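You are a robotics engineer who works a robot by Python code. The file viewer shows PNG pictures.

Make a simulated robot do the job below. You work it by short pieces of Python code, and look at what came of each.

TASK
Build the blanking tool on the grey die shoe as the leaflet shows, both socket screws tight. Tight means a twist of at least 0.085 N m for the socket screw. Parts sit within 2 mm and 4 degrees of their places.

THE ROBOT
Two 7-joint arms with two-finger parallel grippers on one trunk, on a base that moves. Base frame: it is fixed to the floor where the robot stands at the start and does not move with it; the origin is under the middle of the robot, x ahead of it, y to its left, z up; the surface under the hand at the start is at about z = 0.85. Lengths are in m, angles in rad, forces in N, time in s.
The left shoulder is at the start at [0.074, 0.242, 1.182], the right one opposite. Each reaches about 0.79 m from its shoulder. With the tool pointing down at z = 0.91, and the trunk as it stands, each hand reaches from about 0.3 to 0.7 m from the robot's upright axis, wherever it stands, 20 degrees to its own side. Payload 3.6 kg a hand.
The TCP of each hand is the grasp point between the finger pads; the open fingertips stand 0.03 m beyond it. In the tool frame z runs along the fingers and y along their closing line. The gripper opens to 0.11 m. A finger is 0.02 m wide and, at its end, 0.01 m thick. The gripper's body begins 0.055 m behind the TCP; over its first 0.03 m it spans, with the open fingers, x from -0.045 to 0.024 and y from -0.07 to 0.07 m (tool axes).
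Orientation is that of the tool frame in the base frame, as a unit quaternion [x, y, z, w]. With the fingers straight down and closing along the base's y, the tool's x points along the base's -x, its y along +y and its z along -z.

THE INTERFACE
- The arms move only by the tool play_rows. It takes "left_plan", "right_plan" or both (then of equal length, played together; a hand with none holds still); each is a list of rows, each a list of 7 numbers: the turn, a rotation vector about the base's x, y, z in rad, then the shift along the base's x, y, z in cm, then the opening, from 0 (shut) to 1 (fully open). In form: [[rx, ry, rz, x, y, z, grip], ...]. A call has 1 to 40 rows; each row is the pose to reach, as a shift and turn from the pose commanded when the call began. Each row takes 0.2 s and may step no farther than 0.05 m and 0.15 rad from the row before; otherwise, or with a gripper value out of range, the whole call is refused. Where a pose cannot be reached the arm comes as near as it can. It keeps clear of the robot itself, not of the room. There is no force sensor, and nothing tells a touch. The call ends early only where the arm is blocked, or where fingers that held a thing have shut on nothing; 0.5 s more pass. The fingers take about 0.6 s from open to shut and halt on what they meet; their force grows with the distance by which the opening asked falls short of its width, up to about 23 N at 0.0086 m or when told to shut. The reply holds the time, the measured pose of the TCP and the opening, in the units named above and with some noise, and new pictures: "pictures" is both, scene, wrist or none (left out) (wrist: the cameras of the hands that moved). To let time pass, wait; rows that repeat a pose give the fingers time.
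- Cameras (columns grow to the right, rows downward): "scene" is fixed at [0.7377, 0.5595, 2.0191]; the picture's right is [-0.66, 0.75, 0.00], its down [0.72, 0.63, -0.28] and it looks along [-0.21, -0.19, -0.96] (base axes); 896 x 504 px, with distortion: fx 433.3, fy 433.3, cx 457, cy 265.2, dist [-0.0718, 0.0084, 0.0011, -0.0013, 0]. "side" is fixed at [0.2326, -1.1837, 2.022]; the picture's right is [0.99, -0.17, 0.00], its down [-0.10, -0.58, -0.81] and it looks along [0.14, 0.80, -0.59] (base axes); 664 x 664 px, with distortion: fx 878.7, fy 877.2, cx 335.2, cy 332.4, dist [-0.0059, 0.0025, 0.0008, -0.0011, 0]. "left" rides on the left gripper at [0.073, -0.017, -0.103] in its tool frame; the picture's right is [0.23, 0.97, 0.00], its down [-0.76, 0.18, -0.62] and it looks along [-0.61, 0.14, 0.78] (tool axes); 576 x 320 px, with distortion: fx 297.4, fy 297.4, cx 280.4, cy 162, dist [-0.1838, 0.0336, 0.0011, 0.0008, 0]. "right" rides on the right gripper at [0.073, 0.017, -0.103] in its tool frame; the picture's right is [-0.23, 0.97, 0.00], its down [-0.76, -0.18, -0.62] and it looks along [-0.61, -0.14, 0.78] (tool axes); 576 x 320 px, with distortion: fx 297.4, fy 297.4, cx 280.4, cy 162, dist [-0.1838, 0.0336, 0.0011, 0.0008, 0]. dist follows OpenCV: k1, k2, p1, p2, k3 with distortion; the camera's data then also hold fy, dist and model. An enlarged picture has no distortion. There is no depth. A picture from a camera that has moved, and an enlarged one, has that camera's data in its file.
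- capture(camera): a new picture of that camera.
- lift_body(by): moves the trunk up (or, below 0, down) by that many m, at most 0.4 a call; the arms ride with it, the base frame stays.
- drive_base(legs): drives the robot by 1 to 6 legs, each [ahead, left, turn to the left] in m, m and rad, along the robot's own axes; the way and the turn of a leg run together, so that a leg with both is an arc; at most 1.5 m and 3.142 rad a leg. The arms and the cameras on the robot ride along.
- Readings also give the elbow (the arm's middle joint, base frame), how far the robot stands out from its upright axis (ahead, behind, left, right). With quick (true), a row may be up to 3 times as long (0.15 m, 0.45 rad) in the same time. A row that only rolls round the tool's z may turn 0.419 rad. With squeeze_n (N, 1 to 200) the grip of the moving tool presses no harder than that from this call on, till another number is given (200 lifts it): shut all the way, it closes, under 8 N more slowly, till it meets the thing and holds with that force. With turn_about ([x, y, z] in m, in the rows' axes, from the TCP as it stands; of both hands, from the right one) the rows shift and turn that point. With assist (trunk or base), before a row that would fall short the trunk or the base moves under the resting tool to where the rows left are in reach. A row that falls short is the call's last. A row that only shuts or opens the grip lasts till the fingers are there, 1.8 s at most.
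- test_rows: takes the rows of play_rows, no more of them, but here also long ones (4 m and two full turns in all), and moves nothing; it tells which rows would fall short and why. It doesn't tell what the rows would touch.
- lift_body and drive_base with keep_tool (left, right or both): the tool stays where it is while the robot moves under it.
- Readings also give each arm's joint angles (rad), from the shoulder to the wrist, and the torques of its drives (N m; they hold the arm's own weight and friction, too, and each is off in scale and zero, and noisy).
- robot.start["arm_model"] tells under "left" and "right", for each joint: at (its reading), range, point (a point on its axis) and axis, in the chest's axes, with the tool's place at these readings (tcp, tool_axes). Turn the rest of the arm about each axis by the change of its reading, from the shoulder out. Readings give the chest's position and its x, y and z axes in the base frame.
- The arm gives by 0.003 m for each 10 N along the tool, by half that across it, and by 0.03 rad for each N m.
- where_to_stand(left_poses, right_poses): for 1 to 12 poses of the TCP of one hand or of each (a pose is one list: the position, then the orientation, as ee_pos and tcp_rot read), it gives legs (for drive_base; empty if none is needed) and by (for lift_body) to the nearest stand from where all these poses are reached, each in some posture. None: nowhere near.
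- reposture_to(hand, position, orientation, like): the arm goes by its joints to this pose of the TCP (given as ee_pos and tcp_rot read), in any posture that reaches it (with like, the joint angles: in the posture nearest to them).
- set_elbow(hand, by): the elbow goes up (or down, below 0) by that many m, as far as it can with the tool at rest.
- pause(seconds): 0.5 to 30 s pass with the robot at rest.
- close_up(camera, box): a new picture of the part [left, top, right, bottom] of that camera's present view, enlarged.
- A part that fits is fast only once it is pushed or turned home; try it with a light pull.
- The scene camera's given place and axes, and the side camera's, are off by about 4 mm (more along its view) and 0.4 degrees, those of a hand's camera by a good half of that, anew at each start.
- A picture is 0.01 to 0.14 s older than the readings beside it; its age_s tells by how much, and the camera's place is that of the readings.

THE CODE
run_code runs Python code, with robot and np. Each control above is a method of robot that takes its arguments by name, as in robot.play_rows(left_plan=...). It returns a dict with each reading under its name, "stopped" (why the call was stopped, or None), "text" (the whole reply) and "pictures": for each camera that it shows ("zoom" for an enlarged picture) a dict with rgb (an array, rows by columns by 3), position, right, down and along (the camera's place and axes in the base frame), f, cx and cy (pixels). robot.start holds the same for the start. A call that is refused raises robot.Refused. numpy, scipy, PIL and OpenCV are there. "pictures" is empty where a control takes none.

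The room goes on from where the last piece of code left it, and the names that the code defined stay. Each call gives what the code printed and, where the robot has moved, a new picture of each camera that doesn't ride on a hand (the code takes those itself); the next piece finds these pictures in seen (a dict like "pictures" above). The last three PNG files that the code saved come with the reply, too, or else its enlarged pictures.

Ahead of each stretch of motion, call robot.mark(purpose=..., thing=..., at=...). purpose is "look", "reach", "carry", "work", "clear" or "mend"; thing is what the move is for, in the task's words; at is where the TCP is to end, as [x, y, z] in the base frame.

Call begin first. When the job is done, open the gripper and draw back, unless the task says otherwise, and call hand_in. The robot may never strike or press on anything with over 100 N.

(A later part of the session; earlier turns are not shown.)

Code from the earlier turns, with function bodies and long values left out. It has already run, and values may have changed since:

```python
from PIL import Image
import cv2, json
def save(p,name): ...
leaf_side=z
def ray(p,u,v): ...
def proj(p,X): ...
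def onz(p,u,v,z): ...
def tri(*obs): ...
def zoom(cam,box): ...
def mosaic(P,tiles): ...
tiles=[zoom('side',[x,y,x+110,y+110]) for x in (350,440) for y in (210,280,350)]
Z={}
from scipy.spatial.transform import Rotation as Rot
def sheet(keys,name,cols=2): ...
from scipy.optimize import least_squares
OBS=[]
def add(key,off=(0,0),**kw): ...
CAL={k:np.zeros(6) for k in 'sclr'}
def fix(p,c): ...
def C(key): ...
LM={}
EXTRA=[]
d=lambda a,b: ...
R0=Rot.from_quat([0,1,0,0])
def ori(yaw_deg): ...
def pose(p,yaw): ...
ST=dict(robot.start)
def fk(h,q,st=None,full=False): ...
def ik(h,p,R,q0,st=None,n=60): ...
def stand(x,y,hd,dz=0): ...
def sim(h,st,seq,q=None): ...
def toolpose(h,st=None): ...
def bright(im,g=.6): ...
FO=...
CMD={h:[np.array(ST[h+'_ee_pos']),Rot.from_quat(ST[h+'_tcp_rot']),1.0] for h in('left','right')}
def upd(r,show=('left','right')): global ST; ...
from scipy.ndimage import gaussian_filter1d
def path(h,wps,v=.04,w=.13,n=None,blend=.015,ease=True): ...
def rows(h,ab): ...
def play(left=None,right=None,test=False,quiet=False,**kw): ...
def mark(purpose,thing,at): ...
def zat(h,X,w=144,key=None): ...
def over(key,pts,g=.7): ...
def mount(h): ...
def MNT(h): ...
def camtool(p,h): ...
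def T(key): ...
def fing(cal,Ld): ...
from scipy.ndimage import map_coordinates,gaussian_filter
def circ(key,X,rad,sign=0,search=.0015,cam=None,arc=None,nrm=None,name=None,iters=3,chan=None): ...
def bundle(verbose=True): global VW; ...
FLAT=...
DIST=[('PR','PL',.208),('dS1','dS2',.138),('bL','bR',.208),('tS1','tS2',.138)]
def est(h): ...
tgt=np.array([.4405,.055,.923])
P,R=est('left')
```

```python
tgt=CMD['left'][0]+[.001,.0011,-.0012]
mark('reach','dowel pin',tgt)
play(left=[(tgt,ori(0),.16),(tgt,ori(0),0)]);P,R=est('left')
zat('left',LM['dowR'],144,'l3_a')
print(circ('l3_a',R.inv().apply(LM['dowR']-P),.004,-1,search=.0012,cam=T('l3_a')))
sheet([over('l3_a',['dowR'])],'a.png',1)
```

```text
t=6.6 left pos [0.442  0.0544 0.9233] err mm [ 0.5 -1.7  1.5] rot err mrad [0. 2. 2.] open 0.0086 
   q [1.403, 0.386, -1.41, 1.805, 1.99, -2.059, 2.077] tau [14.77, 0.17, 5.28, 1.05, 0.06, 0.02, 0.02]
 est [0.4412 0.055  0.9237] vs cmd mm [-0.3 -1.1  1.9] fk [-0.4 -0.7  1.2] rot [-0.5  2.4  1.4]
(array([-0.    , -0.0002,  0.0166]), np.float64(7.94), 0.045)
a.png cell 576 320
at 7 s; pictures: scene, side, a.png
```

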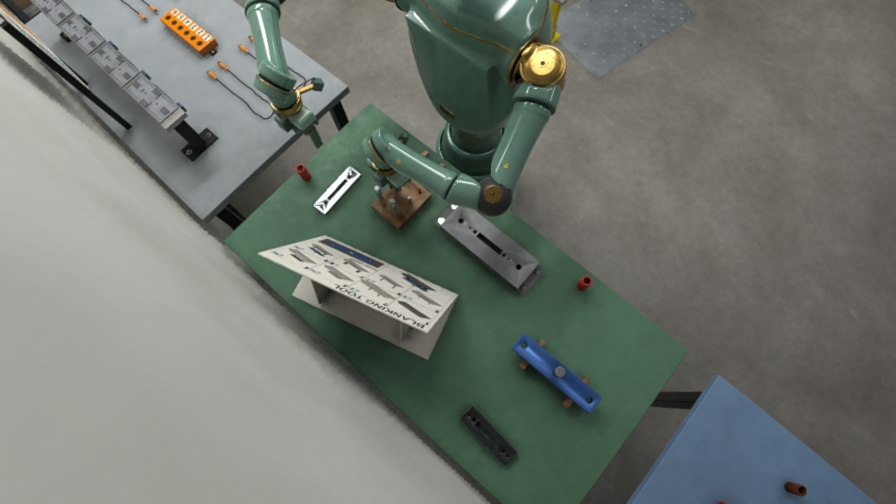

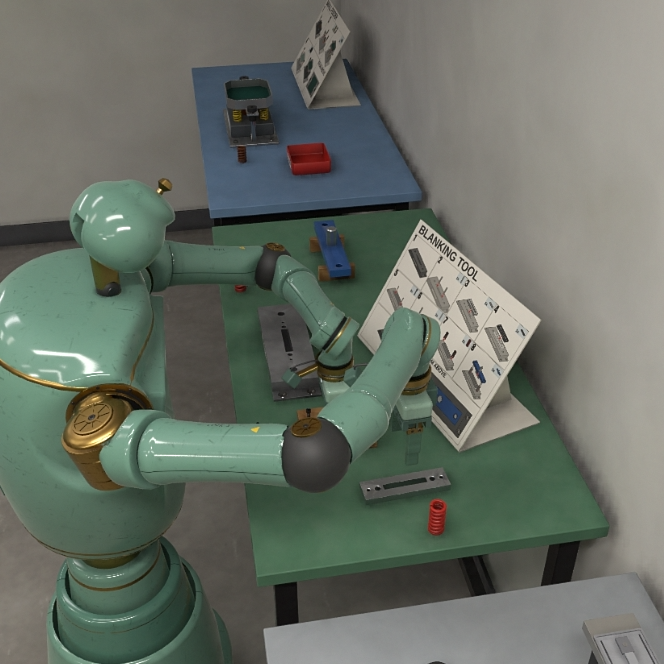

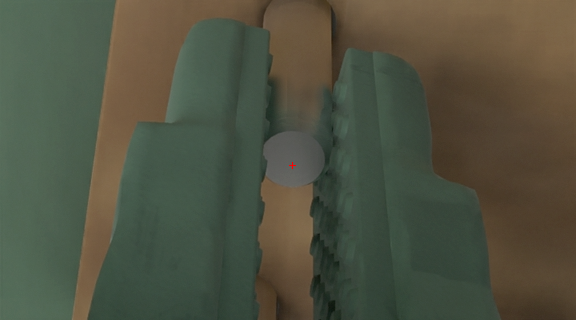

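```python
p0=CMD['left'][0];tgt=np.r_[LM['DR'][:2],.9635]
mark('carry','dowel pin',tgt)
play(left=path('left',[(np.r_[p0[:2],1.003],None,0),(np.r_[tgt[:2],.99],None,0),(tgt,None,0)],v=.03,blend=.012));P,R=est('left')
zat('left',LM['DR']+[0,0,.012],110,'l4_a');zat('left',LM['DR']+[0,.02,0],380,'l4_b')
zat('side',LM['DR']+[0,0,.035],110,'s_4')
tip=P+R.apply([0,0,.0726])
sheet([over('l4_a',['DR','SR',tip]),over('l4_b',['DR','SR','PR','DL','SL'])],'a.png');Image.fromarray(over('s_4',['DR',tip])).save('b.png')
```

```text
t=9.9 left pos [0.3907 0.3115 0.9665] err mm [0.4 0.1 3. ] rot err mrad [0. 4. 0.] open 0.0086 
   q [1.314, 1.232, -1.194, 2.197, 2.128, -2.012, 1.606] tau [9.77, 3.4, 5.67, 0.56, -0.03, 0.01, 0.05]
 est [0.3903 0.312  0.9669] vs cmd mm [0.  0.6 3.4] fk [0.1 1.3 2.2] rot [-0.6  3.2  1.5]
a.png cell 576 320
at 10 s; pictures: scene, side, a.png, b.png
```

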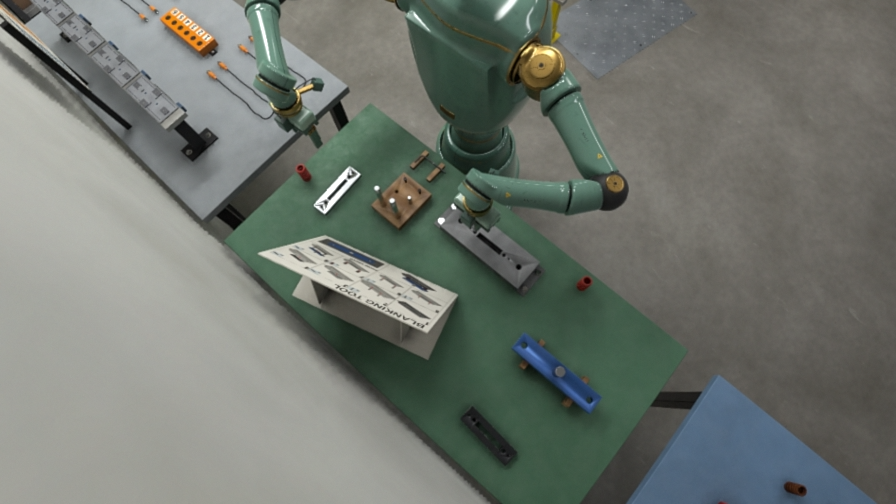

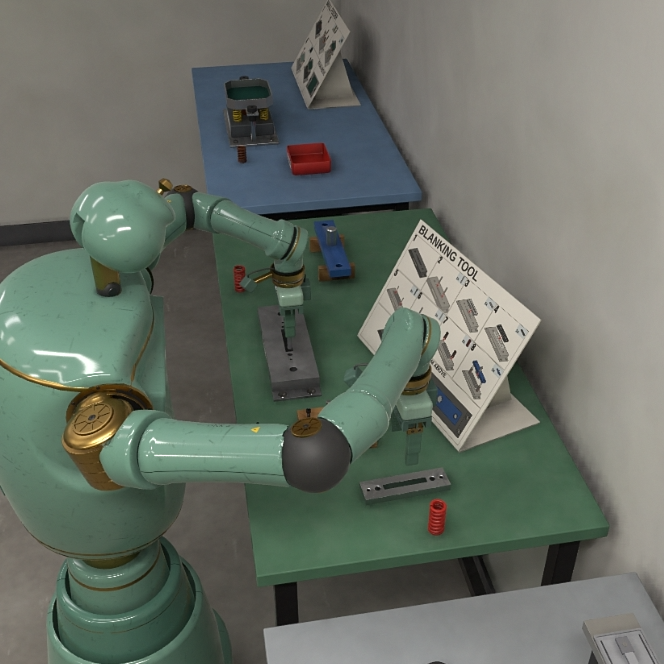

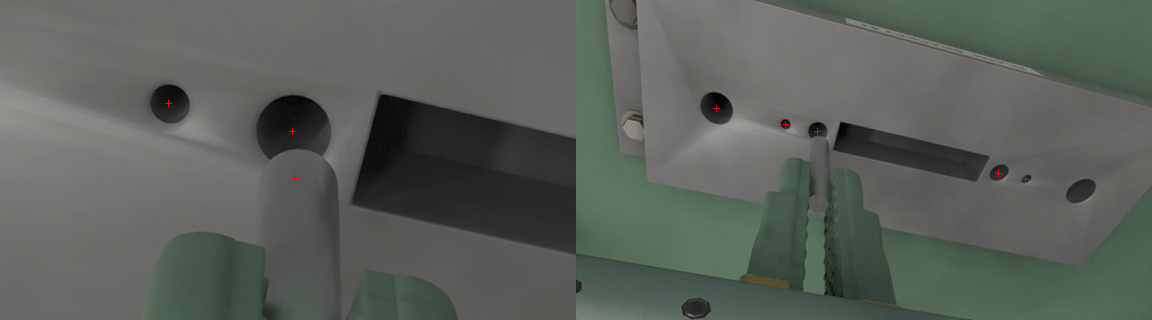

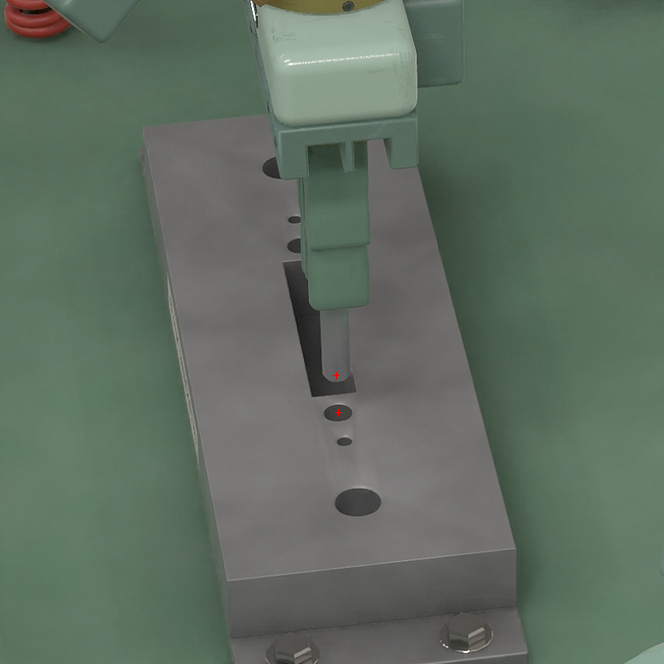

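```python
for n,rd in(('PL',.008),('DL',.005),('PR',.008),('SL',.0025),('SR',.0025)): print(n,circ('l4_b',n,rd,1,name=n))
print(circ('l4_a','DR',.005,1,name='DR',arc=(60,300)),circ('l4_a','SR',.0025,1,name='SR'))
for n,rd in(('PL',.008),('DL',.005),('PR',.008),('DR',.005)): print(n,circ('s_shoe2',n,rd,1,name=n))
bundle(['DR','DL','dowL']);print(np.round(VW['l4']*1000,1))
def CV(key): return fix(Z[key],CAL[key[0]]+VW.get(key.split('_')[0],0))
def vtool(key):
    """tool pose in the world as the bundle sees it"""
    c=CV(key);t=T(key);Rc=np.stack([c['right'],c['down'],c['along']],1);Rt=np.stack([t['right'],t['down'],t['along']],1)
    R=Rot.from_matrix(Rc@Rt.T);return c['position']-R.apply(t['position']),R
Pv,Rv=vtool('l4_a');print(Pv,(Rv*R0.inv()).as_rotvec(),'hole in tool',Rv.inv().apply(LM['DR']-Pv))
def rings(key,rs,cam=None,sc=2,g=.6):
    cam=cam or C(key);im=cv2.resize(bright(Z[key]['rgb'],g),None,fx=sc,fy=sc,interpolation=cv2.INTER_CUBIC)
    th=np.linspace(0,2*np.pi,41)
    for X,r in rs:
        for u,v in proj(cam,np.array(X)+r*np.c_[np.cos(th),np.sin(th),0*th]):
            cv2.circle(im,(int(round((u+.5)*sc-.5)),int(round((v+.5)*sc-.5))),1,(255,0,0),-1)
    return im
Image.fromarray(rings('l4_a',[([0,0,.0726],.004),([0,0,.069],.005),([0,0,.045],.005)],T('l4_a'))).save('a.png')
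```

```text
PL (array([0.3892, 0.4678, 0.8783]), np.float64(15.84), 0.137)
DL (array([0.3894, 0.4156, 0.8783]), np.float64(9.95), 0.107)
PR (array([0.3905, 0.2592, 0.8783]), np.float64(16.02), 0.066)
SL (array([0.3893, 0.4327, 0.8783]), np.float64(4.99), 0.116)
SR (array([0.3902, 0.2943, 0.8783]), np.float64(4.97), 0.107)
(array([0.3903, 0.3115, 0.8783]), np.float64(10.21), 0.017) (array([0.3904, 0.2945, 0.8783]), np.float64(5.31), 0.017)
PL (array([0.3894, 0.4673, 0.8783]), np.float64(16.04), 0.088)
DL (array([0.3896, 0.4152, 0.8783]), np.float64(10.02), 0.06)
PR (array([0.3904, 0.2591, 0.8783]), np.float64(16.1), 0.095)
DR (array([0.3915, 0.3119, 0.8783]), np.float64(11.33), 0.287)
s [ 1.72  1.1   0.55 -0.06 -3.26  0.54] +- [1.9 1.5 1.5 0.8 1.1 1.2]
c [-1.5   2.22  2.96 -4.6  -5.43  4.09] +- [1.6 1.9 0.9 1.6 1.3 1.1]
l [ 1.63  1.25 -1.78  0.03  3.2  -1.98] +- [0.3 0.3 0.4 2.  1.3 1.1]
r [-0.1  -0.52  0.52  4.95 -3.06 -0.48] +- [0.3 0.3 0.4 1.9 1.6 1.2]
DL [0.3896 0.4154 0.8785] [0.5 0.4 0.5]
DR [0.3903 0.3114 0.8785] [0.4 0.3 0.5]
dowL [0.4412 0.1116 0.9073] [0.4 0.4 0.5]
large residuals {'l0_shoeA': 1.2, 's_shoe2': 2.9}
[-0.1 -0.   0.2 -0.  -0.3  0.3]
[0.39   0.3124 0.967 ] [-0.0013  0.0024  0.0026] hole in tool [-0.0005 -0.0009  0.0885]
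at 10 s; pictures: a.png
```

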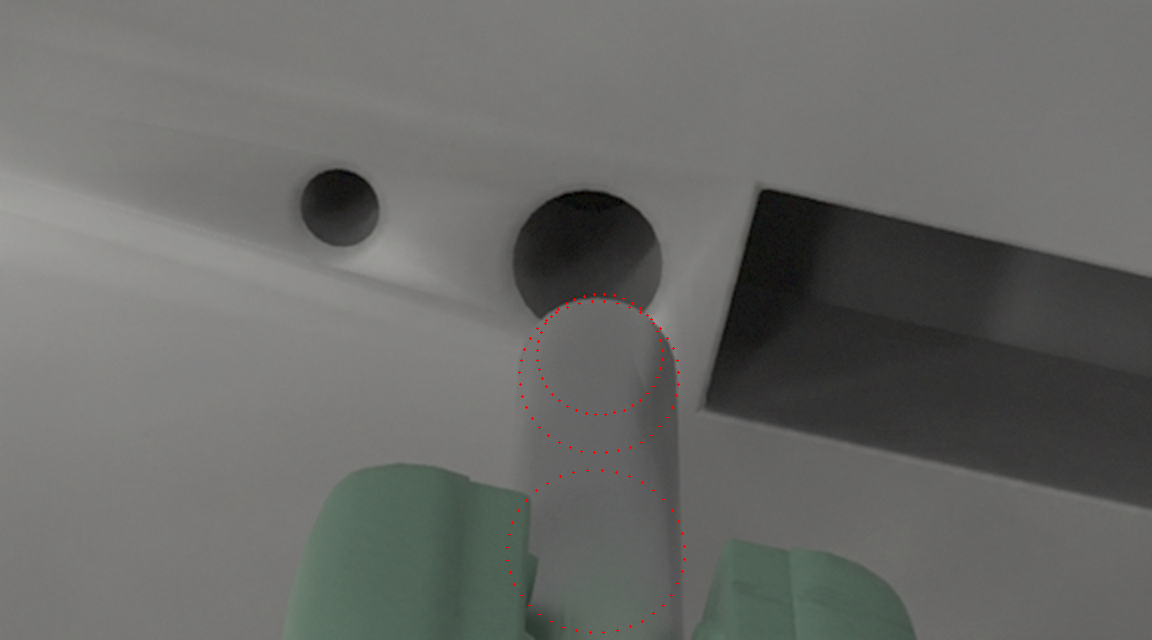

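```python
OBS[:]=[o for o in OBS if not(o[0]=='s_shoe2' and o[1]=='DR')]
RAD=dict(PL=.008,PR=.008,DL=.005,DR=.005,SL=.0025,SR=.0025)
NV=[10]
def locate(h,names,verbose=True):
    """tool pose from holes of known place"""
    NV[0]+=1;obs=[]
    for n in names:
        k=f'{h[0]}{NV[0]}_{n}';zat(h,LM[n],130,k);X,dm,e=circ(k,n,RAD[n],1)
        if e<.12 and abs(dm-RAD[n]*2000)<.9: obs.append((k,n,proj(C(k),X)))
        else: print('skip',n,dm,e)
    P0,R0_=camtool(Z[k],h);P1,R1=toolpose(h);Pm=(P0+P1)/2;Rm=Rot.concatenate([R0_,R1]).mean()
    def f(x):
        R=Rot.from_rotvec(x[3:])*Rm
        return np.r_[np.concatenate([(proj(T(k),R.inv().apply(LM[n]-Pm-x[:3]))-uv)/.6 for k,n,uv in obs]),x[:3]/.0007,x[3:]/.001]
    s=least_squares(f,np.zeros(6),x_scale=.001);P=Pm+s.x[:3];R=Rot.from_rotvec(s.x[3:])*Rm
    if verbose: print(' located',P,'vs cmd mm',np.round((P-CMD[h][0])*1000,2),'vs reading',np.round(s.x*1000,1),'rot',np.round((R*CMD[h][1].inv()).as_rotvec()*1000,1),'res',round(np.abs(s.fun[:-6]).max()*.6,1))
    return P,R
tgt=np.array([.3905,.3111,.9525]);mark('carry','dowel pin',tgt)
play(left=path('left',[(tgt,None,0)],n=2));P,R=locate('left',['PR','SR','DL','SL'])
TIP=np.array([-.0001,-.0001,.0726]);print('tip-hole mm',(P+R.apply(TIP)-LM['DR'])*1000)
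```

```text
t=10.6 left pos [0.3904 0.3106 0.9545] err mm [-0.1 -0.5  2. ] rot err mrad [0. 4. 2.] open 0.0086 
   q [1.283, 1.225, -1.201, 2.192, 2.08, -1.981, 1.59] tau [9.56, 3.55, 5.87, 0.61, -0.05, 0.02, -0.07]
 located [0.3905 0.3112 0.9549] vs cmd mm [-0.    0.06  2.38] vs reading [ 0.2  0.8  0.5 -0.  -0.   0.4] rot [-1.   4.5  2.6] res 0.3
tip-hole mm [-0.0102 -0.4085  3.7868]
at 11 s; pictures: scene, side, 085_zoom.png, 087_zoom.png, 089_zoom.png
```

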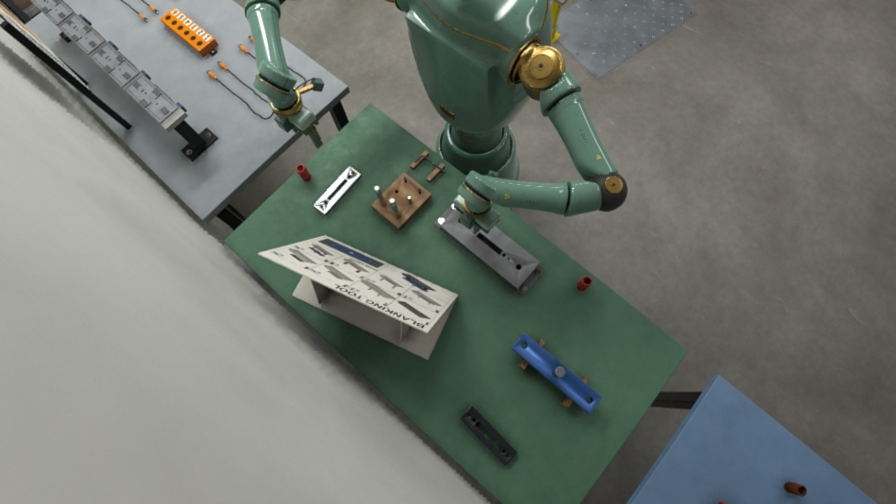

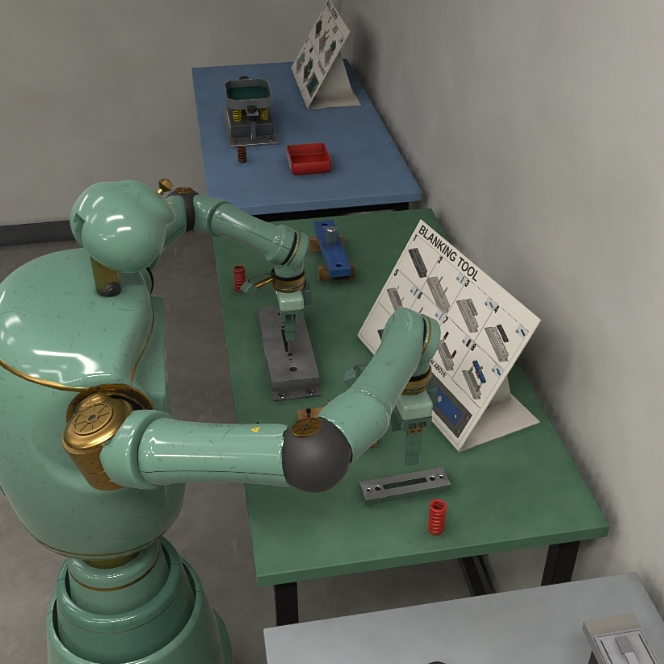

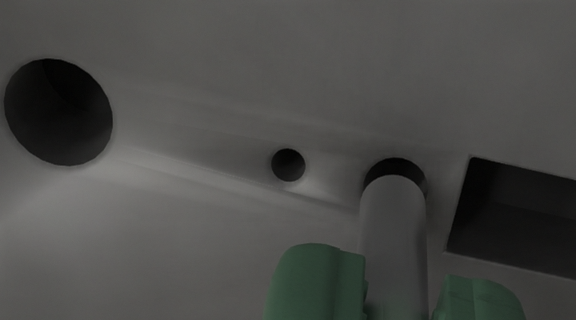

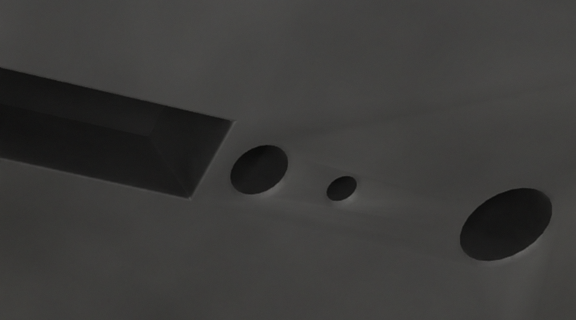

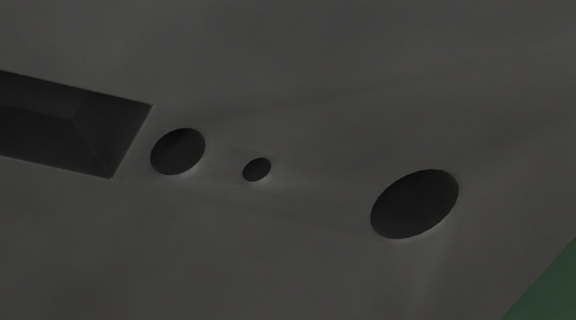

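```python
def wrench(h,ref):
    P,R,J=fk(h,ST[h+'_joint angles']);dt=np.array(ST[h+'_joint torques'])-np.array(ref[h+'_joint torques'])
    F=np.linalg.lstsq(J[:3].T/np.array([.3,.3,.3,.3,.1,.1,.1])[:,None],dt/np.array([.3,.3,.3,.3,.1,.1,.1]),rcond=None)[0]
    print(' force exerted ~',np.round(F,1));return F
def pintop(key,z0,rad=.004):
    return circ(key,[0,0,z0],rad,-1,search=.0015,cam=T(key))
ref=ST
tgt=np.array([.3905,.3115,.936]);mark('work','dowel pin',tgt)
play(left=path('left',[(tgt,None,0)],n=4));P,R=locate('left',['PR','SR','DL','SL']);wrench('left',ref)
print('tip-hole mm',(P+R.apply(TIP)-LM['DR'])*1000)
zat('left',P+R.apply([0,0,.035]),144,'l_t');print(pintop('l_t',.0166))
zat('side',LM['DR']+[0,0,.025],80,'s_t')
sheet([bright(Z['l_t']['rgb']),Z['s_t']['rgb'][172:492,44:620]],'a.png')
```

```text
t=11.7 left pos [0.3898 0.3119 0.9363] err mm [-0.7  0.4  0.3] rot err mrad [0. 2. 2.] open 0.0086 
   q [1.234, 1.22, -1.208, 2.185, 2.009, -1.932, 1.56] tau [9.97, 3.07, 5.77, 0.93, 0.18, 0.09, 0.08]
 located [0.3901 0.3111 0.9365] vs cmd mm [-0.42 -0.39  0.48] vs reading [-0.4 -0.5  0.6 -0.6  0.   1.2] rot [0.1 2.5 2.6] res 0.6
 force exerted ~ [-0.7 -0.8  1.1]
tip-hole mm [ -0.2863  -0.3721 -14.609 ]
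(array([-0.    , -0.0001,  0.0166]), np.float64(8.0), 0.031)
a.png cell 576 320
at 12 s; pictures: scene, side, a.png
```

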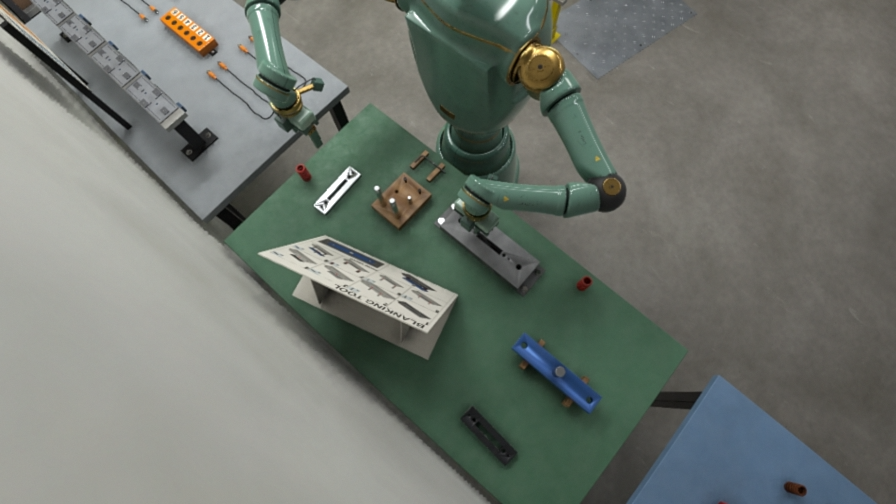

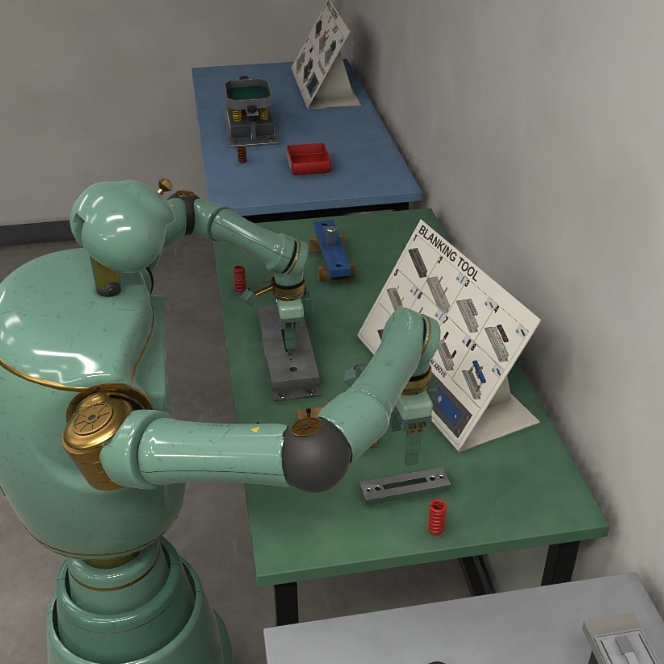

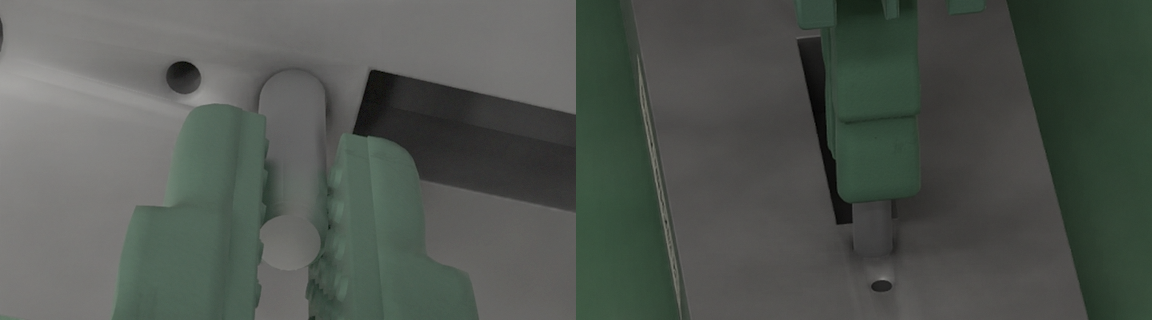

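```python
def chk(h,hole,names,z0,rad=.004):
    P,R=locate(h,names);wrench(h,ref)
    print(' tip-hole mm',(P+R.apply(TIP)-LM[hole])*1000)
    k=h[0]+'_t';zat(h,P+R.apply([0,0,.035]),144,k);print(' top in tool',pintop(k,z0,rad))
    zat('side',LM[hole]+[0,0,.025],80,'s_t')
    sheet([bright(Z[k]['rgb']),bright(Z['s_t']['rgb'][172:492,44:620])],'a.png');return P,R
tgt=np.array([.3905,.3115,.9215]);mark('work','dowel pin',tgt)
play(left=path('left',[(tgt,None,0)],n=4));chk('left','DR',['PR','SR','DL','SL'],.0166);
```

```text
t=12.7 left pos [0.3917 0.311  0.9239] err mm [ 1.2 -0.5  2.4] rot err mrad [2. 2. 2.] open 0.0086 
   q [1.204, 1.216, -1.213, 2.178, 1.965, -1.902, 1.545] tau [8.2, 2.83, 5.07, 0.66, 0.32, 0.53, 0.0]
 located [0.3898 0.3111 0.9254] vs cmd mm [-0.66 -0.41  3.87] vs reading [-1.2 -0.2  1.1 -0.5  0.1  1.1] rot [1.4 1.6 3.4] res 0.6
 force exerted ~ [-0.4 -2.4 -3.5]
 tip-hole mm [ -0.4522  -0.3008 -25.7164]
 top in tool (array([-0.0001, -0.0002,  0.0166]), np.float64(8.01), 0.03)
a.png cell 576 320
at 13 s; pictures: scene, side, a.png
```

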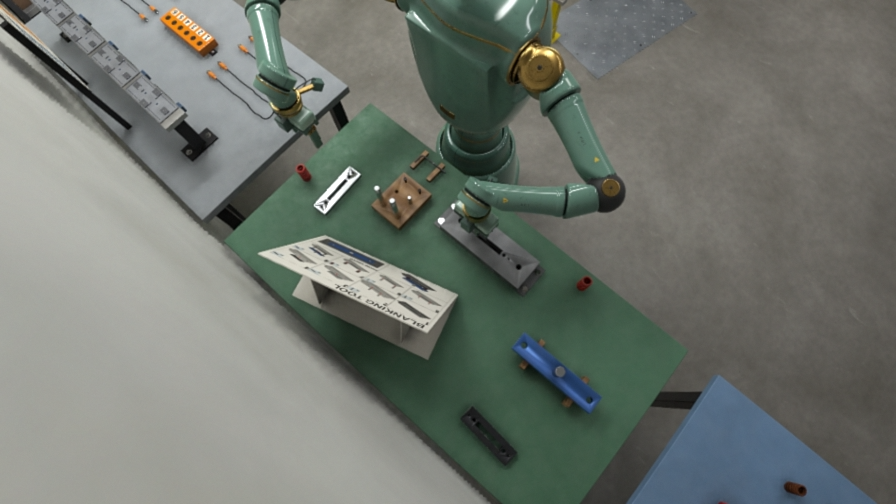

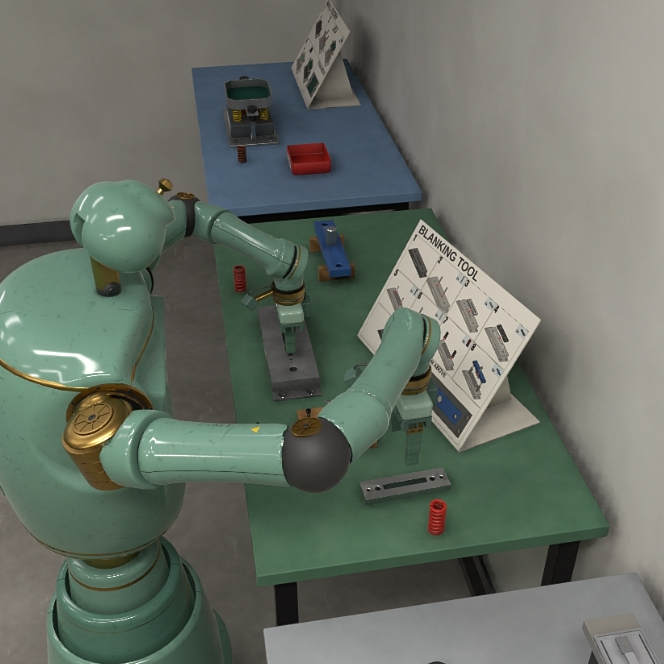

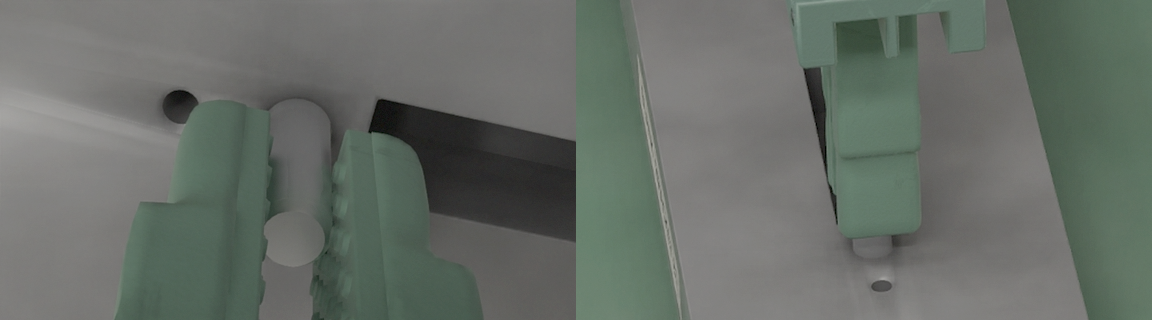

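```python
tgt=np.array([.3903,.3115,.9145]);mark('work','dowel pin',tgt)
play(left=path('left',[(tgt,None,0)],n=3));chk('left','DR',['PR','DL','SL'],.0166);
```

```text
t=13.6 left pos [0.3913 0.3111 0.9223] err mm [ 1.  -0.4  7.8] rot err mrad [4. 0. 0.] open 0.0087 
   q [1.196, 1.213, -1.211, 2.171, 1.951, -1.892, 1.532] tau [5.01, 2.64, 2.11, 0.16, 0.12, 0.36, 0.05]
 located [0.3905 0.311  0.9228] vs cmd mm [ 0.16 -0.48  8.32] vs reading [-0.9 -0.1  0.7 -0.6  0.1  1.5] rot [ 2.2 -0.7  1.9] res 0.5
 force exerted ~ [  0.   -1.6 -14. ]
 tip-hole mm [  0.3266  -0.3173 -28.2652]
 top in tool (array([-0.0014,  0.0002,  0.0166]), np.float64(8.13), 0.031)
a.png cell 576 320
at 14 s; pictures: scene, side, a.png
```

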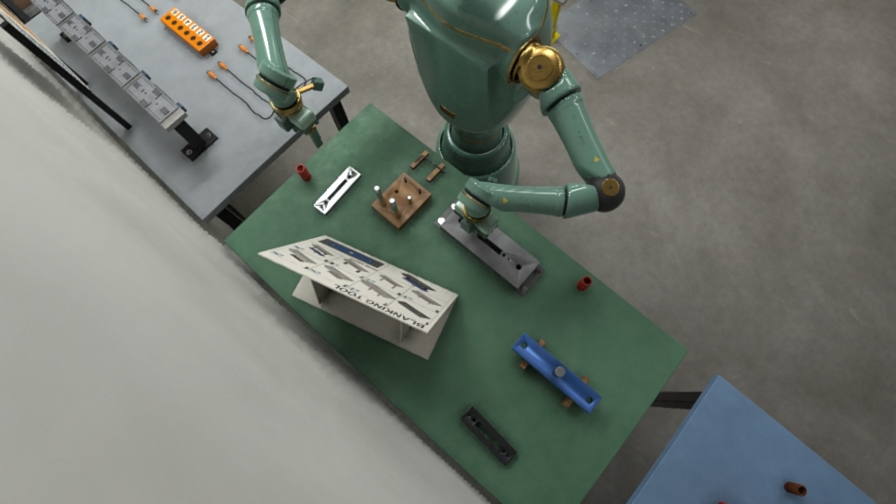

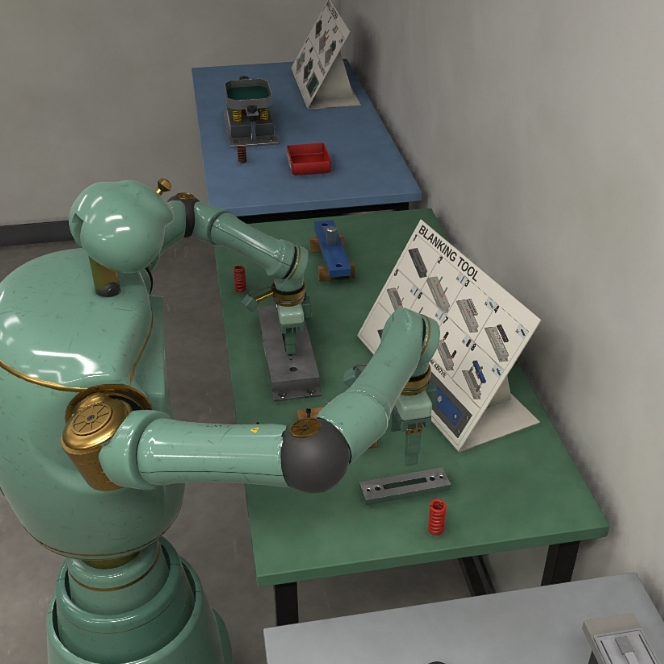

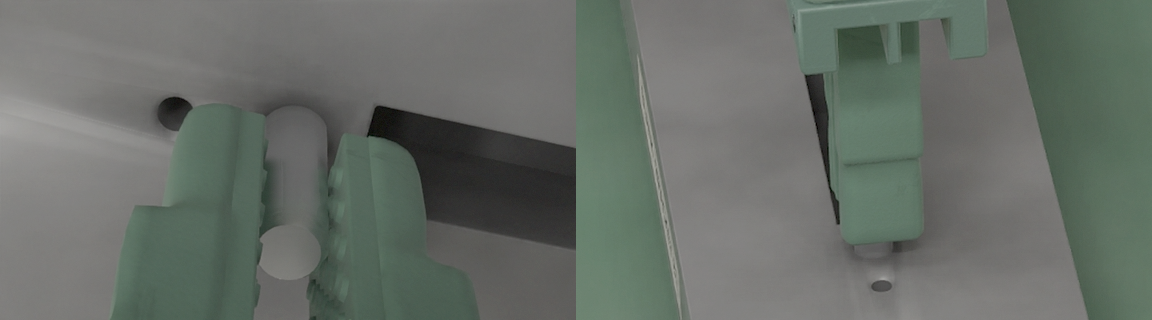

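```python
tgt=np.array([.3903,.3115,.9262]);mark('work','dowel pin',tgt)
play(left=path('left',[(tgt,None,0)],n=3));chk('left','DR',['PR','DL','SL'],.0144);
```

```text
t=14.6 left pos [0.3915 0.3117 0.9289] err mm [1.2 0.2 2.7] rot err mrad [0. 2. 0.] open 0.0086 
   q [1.213, 1.216, -1.21, 2.175, 1.983, -1.911, 1.545] tau [10.71, 4.43, 5.98, 0.91, 0.04, -0.01, 0.02]
 located [0.3907 0.3112 0.9288] vs cmd mm [ 0.4  -0.32  2.64] vs reading [-0.3 -0.4  0.3 -0.4  0.   0.8] rot [-0.2  3.4  2.1] res 0.4
 force exerted ~ [-1.4  0.8  3.4]
 tip-hole mm [  0.2688  -0.3299 -22.2515]
 top in tool (array([-0.0001, -0.0001,  0.0144]), np.float64(8.0), 0.032)
a.png cell 576 320
at 15 s; pictures: scene, side, a.png
```

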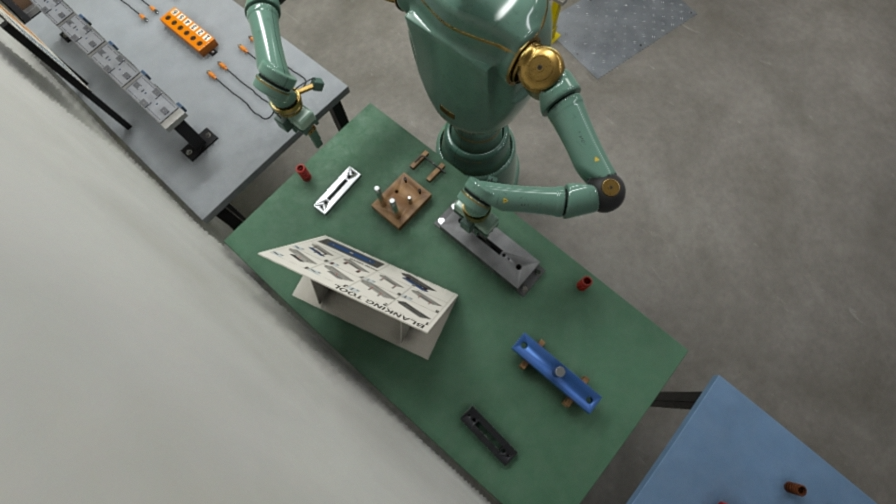

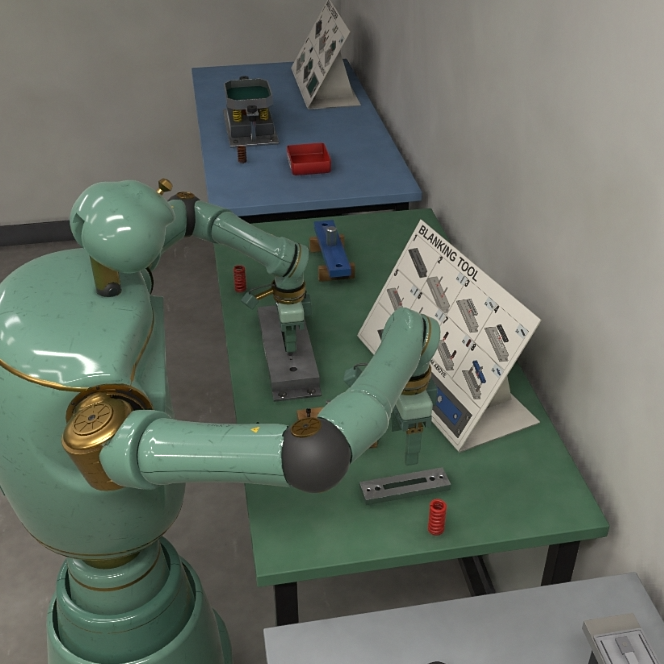

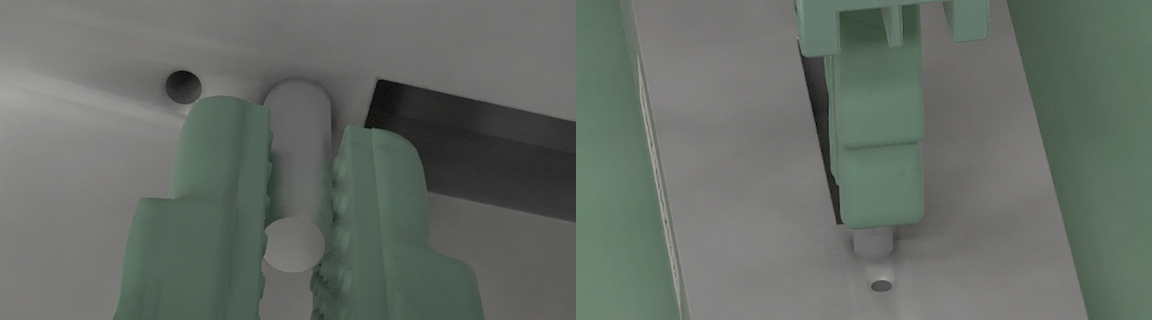

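```python
z=Z['l4_a'];c=CV('l4_a');g=z['rgb'].astype(float).mean(2)
crop=np.clip((g[85:175,248:340]-5)*6,0,255).astype(np.uint8);sc=7
im=cv2.cvtColor(cv2.resize(crop,None,fx=sc,fy=sc,interpolation=cv2.INTER_CUBIC),cv2.COLOR_GRAY2RGB);im0=im.copy()
th=np.linspace(0,2*np.pi,61)
for dp,col in((0,(255,255,0)),(.026,(255,0,0)),(.029,(0,255,0))):
    for u,v in proj(c,LM['DR']-[0,0,dp]+.0051*np.c_[np.cos(th),np.sin(th),0*th]): cv2.circle(im,(int((u-248+.5)*sc),int((v-85+.5)*sc)),1,col,-1)
Image.fromarray(np.hstack([im0,im])).save('a.png')
# leaflet by homography in the side camera
def nrm(p,uv): uv=np.array(uv,float);return np.c_[(uv[:,0]-p['cx'])/p['f'],(uv[:,1]-p['cy'])/p['f']]
Hm=cv2.getPerspectiveTransform(np.float32([[0,0],[1,0],[0,1],[1,1]]),nrm(leaf_side,[(253,26),(571,291),(86,334),(356,640)]).astype(np.float32))
def leaf(s0,s1,t0,t1,ppm=10):
    s,t=np.meshgrid(np.linspace(s0,s1,int((s1-s0)*420*ppm)),np.linspace(t0,t1,int((t1-t0)*300*ppm)))
    q=np.stack([s,t,1+0*s],-1)@Hm.T;q=q/q[...,2:]
    return mosaic(leaf_side['position']+q@np.array([leaf_side['right'],leaf_side['down'],leaf_side['along']]),tiles)
Image.fromarray(leaf(.5,1,.17,.39,7)).save('b.png');Image.fromarray(np.vstack([leaf(.25,.75,.45,.69,7),leaf(0,.5,.69,1,7)])).save('c.png')
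```

```text
at 15 s; pictures: a.png, b.png, c.png
```

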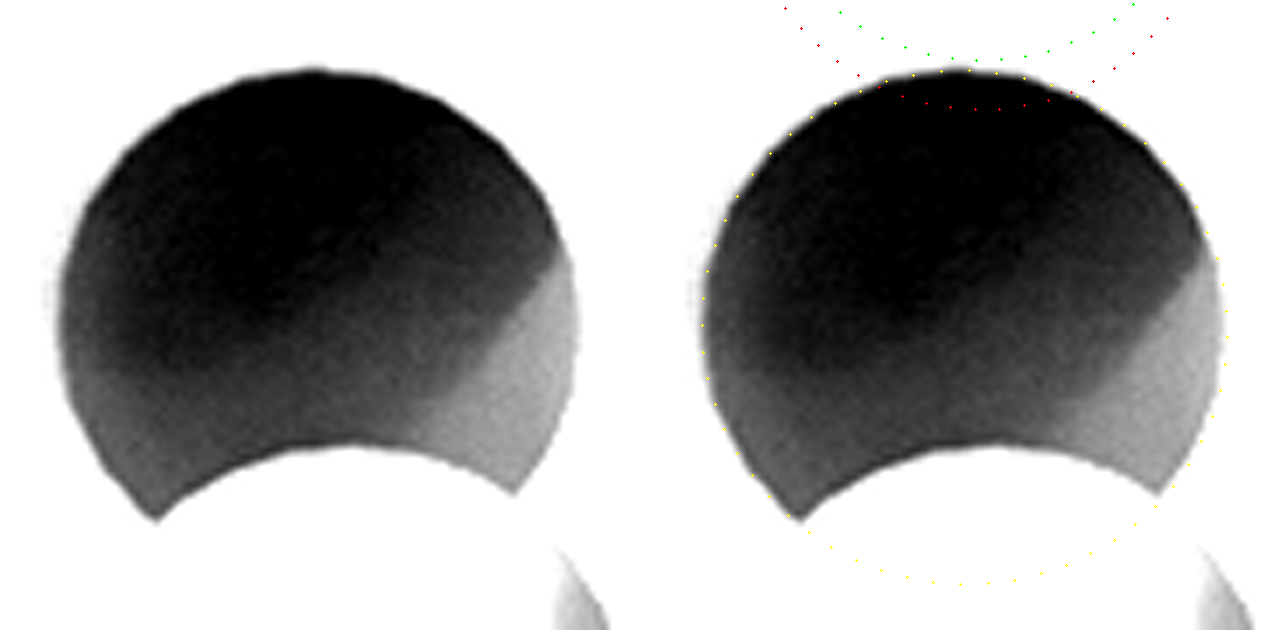

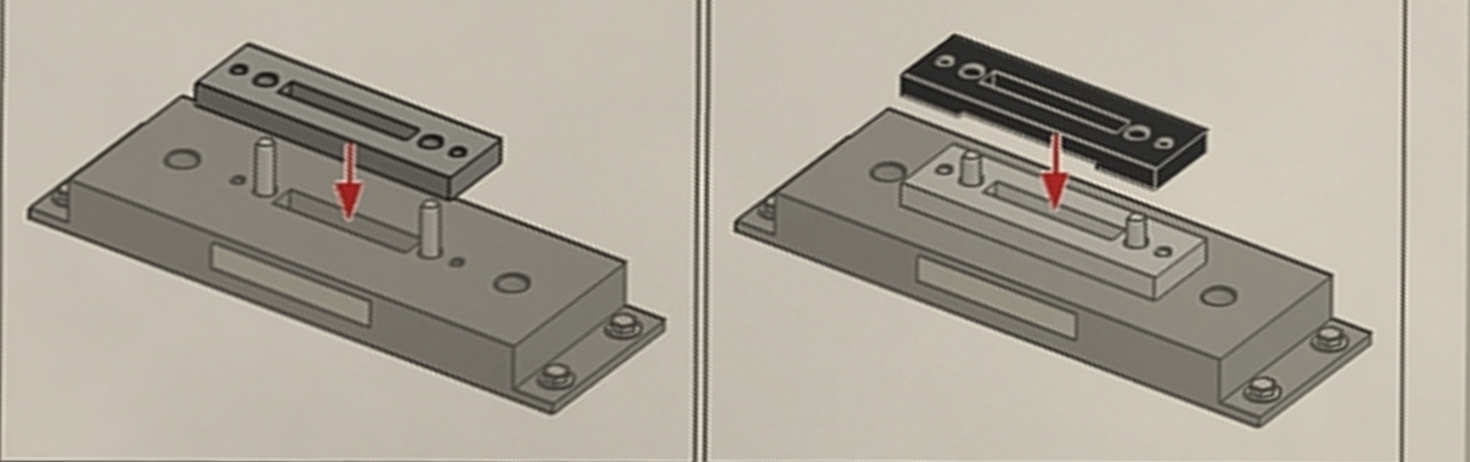

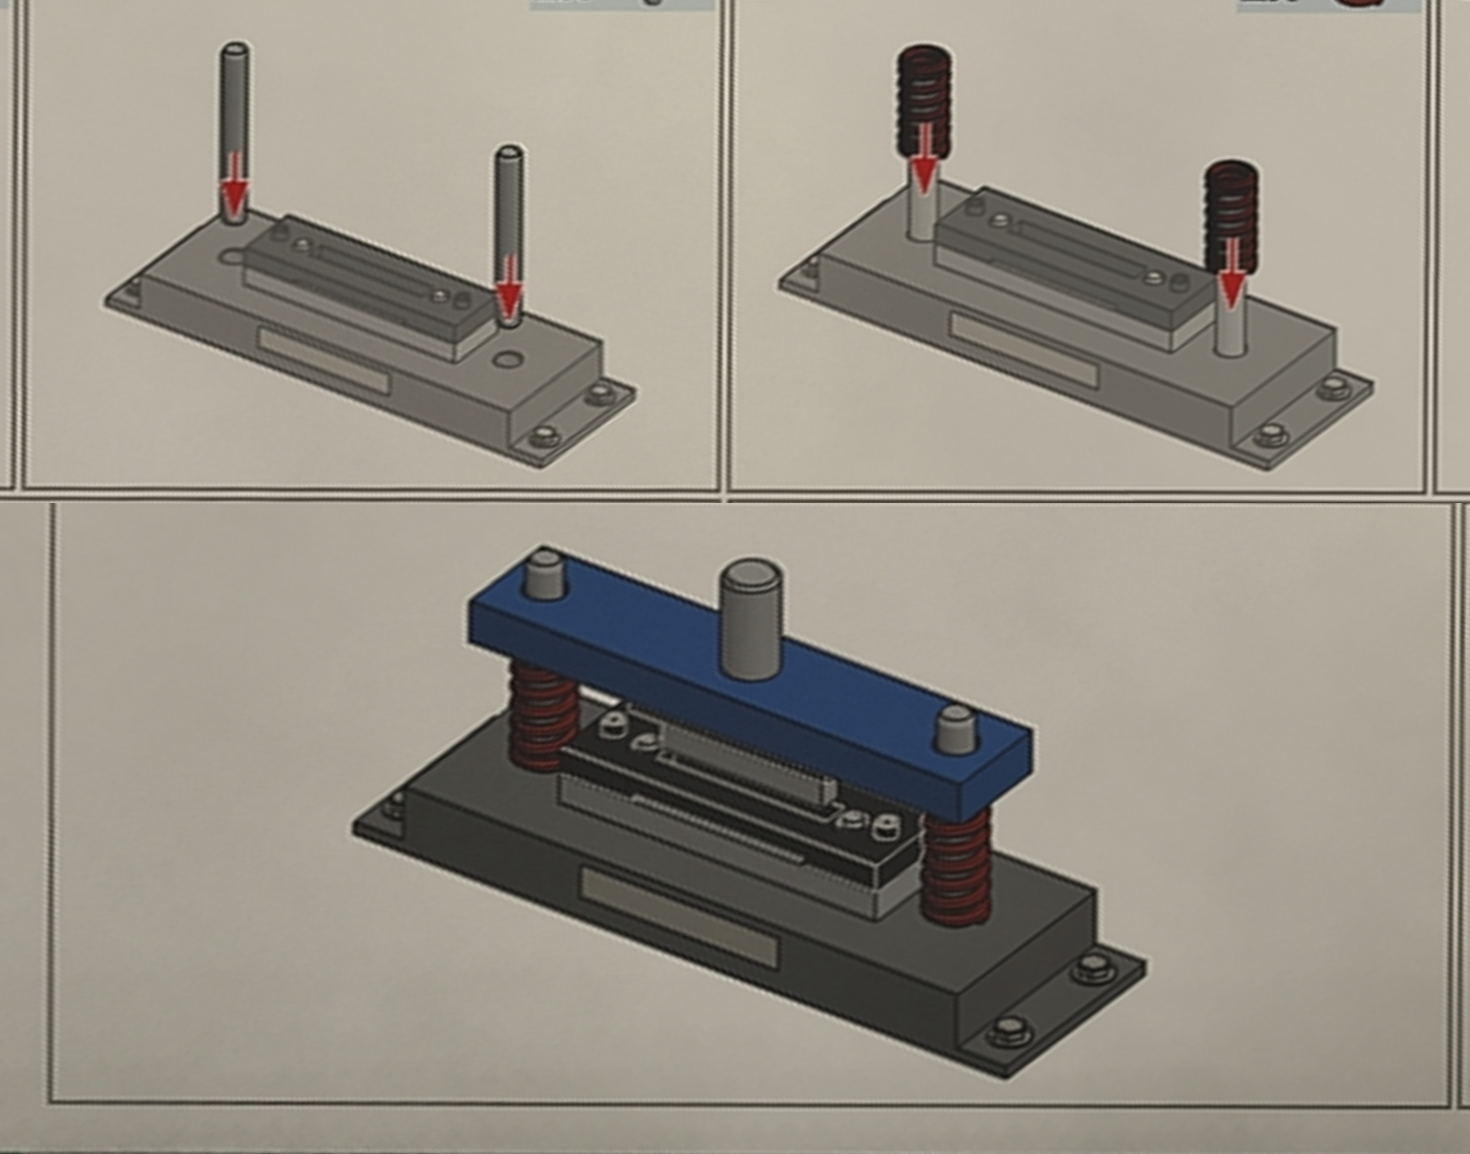

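```python
im=leaf(.52,.75,.22,.34,18)
Image.fromarray(im).save('b.png')
g=gaussian_filter(Z['l4_a']['rgb'].astype(float).mean(2),.8)
crop=np.clip(np.sqrt(g[85:175,248:340]/25)*255,0,255).astype(np.uint8);sc=7
im=cv2.cvtColor(cv2.resize(crop,None,fx=sc,fy=sc,interpolation=cv2.INTER_CUBIC),cv2.COLOR_GRAY2RGB)
for dp,col in((0,(255,255,0)),(.023,(0,255,255)),(.026,(255,0,0))):
    for u,v in proj(c,LM['DR']-[0,0,dp]+.0051*np.c_[np.cos(th),np.sin(th),0*th]): cv2.circle(im,(int((u-248+.5)*sc),int((v-85+.5)*sc)),1,col,-1)
g=gaussian_filter(Z['l11_PR']['rgb'].astype(float).mean(2),.8)
im2=cv2.cvtColor(cv2.resize(np.clip(np.sqrt(g[55:265,183:393]/40)*255,0,255).astype(np.uint8),None,fx=3,fy=3,interpolation=cv2.INTER_CUBIC),cv2.COLOR_GRAY2RGB)
for dp,col in((0,(255,255,0)),(.026,(255,0,0)),(.030,(0,255,0))):
    for u,v in proj(C('l11_PR'),LM['PR']-[0,0,dp]+.0081*np.c_[np.cos(th),np.sin(th),0*th]): cv2.circle(im2,(int((u-183+.5)*3),int((v-55+.5)*3)),1,col,-1)
Image.fromarray(np.hstack([im,im2])).save('a.png')
```

```text
at 15 s; pictures: b.png, a.png
```

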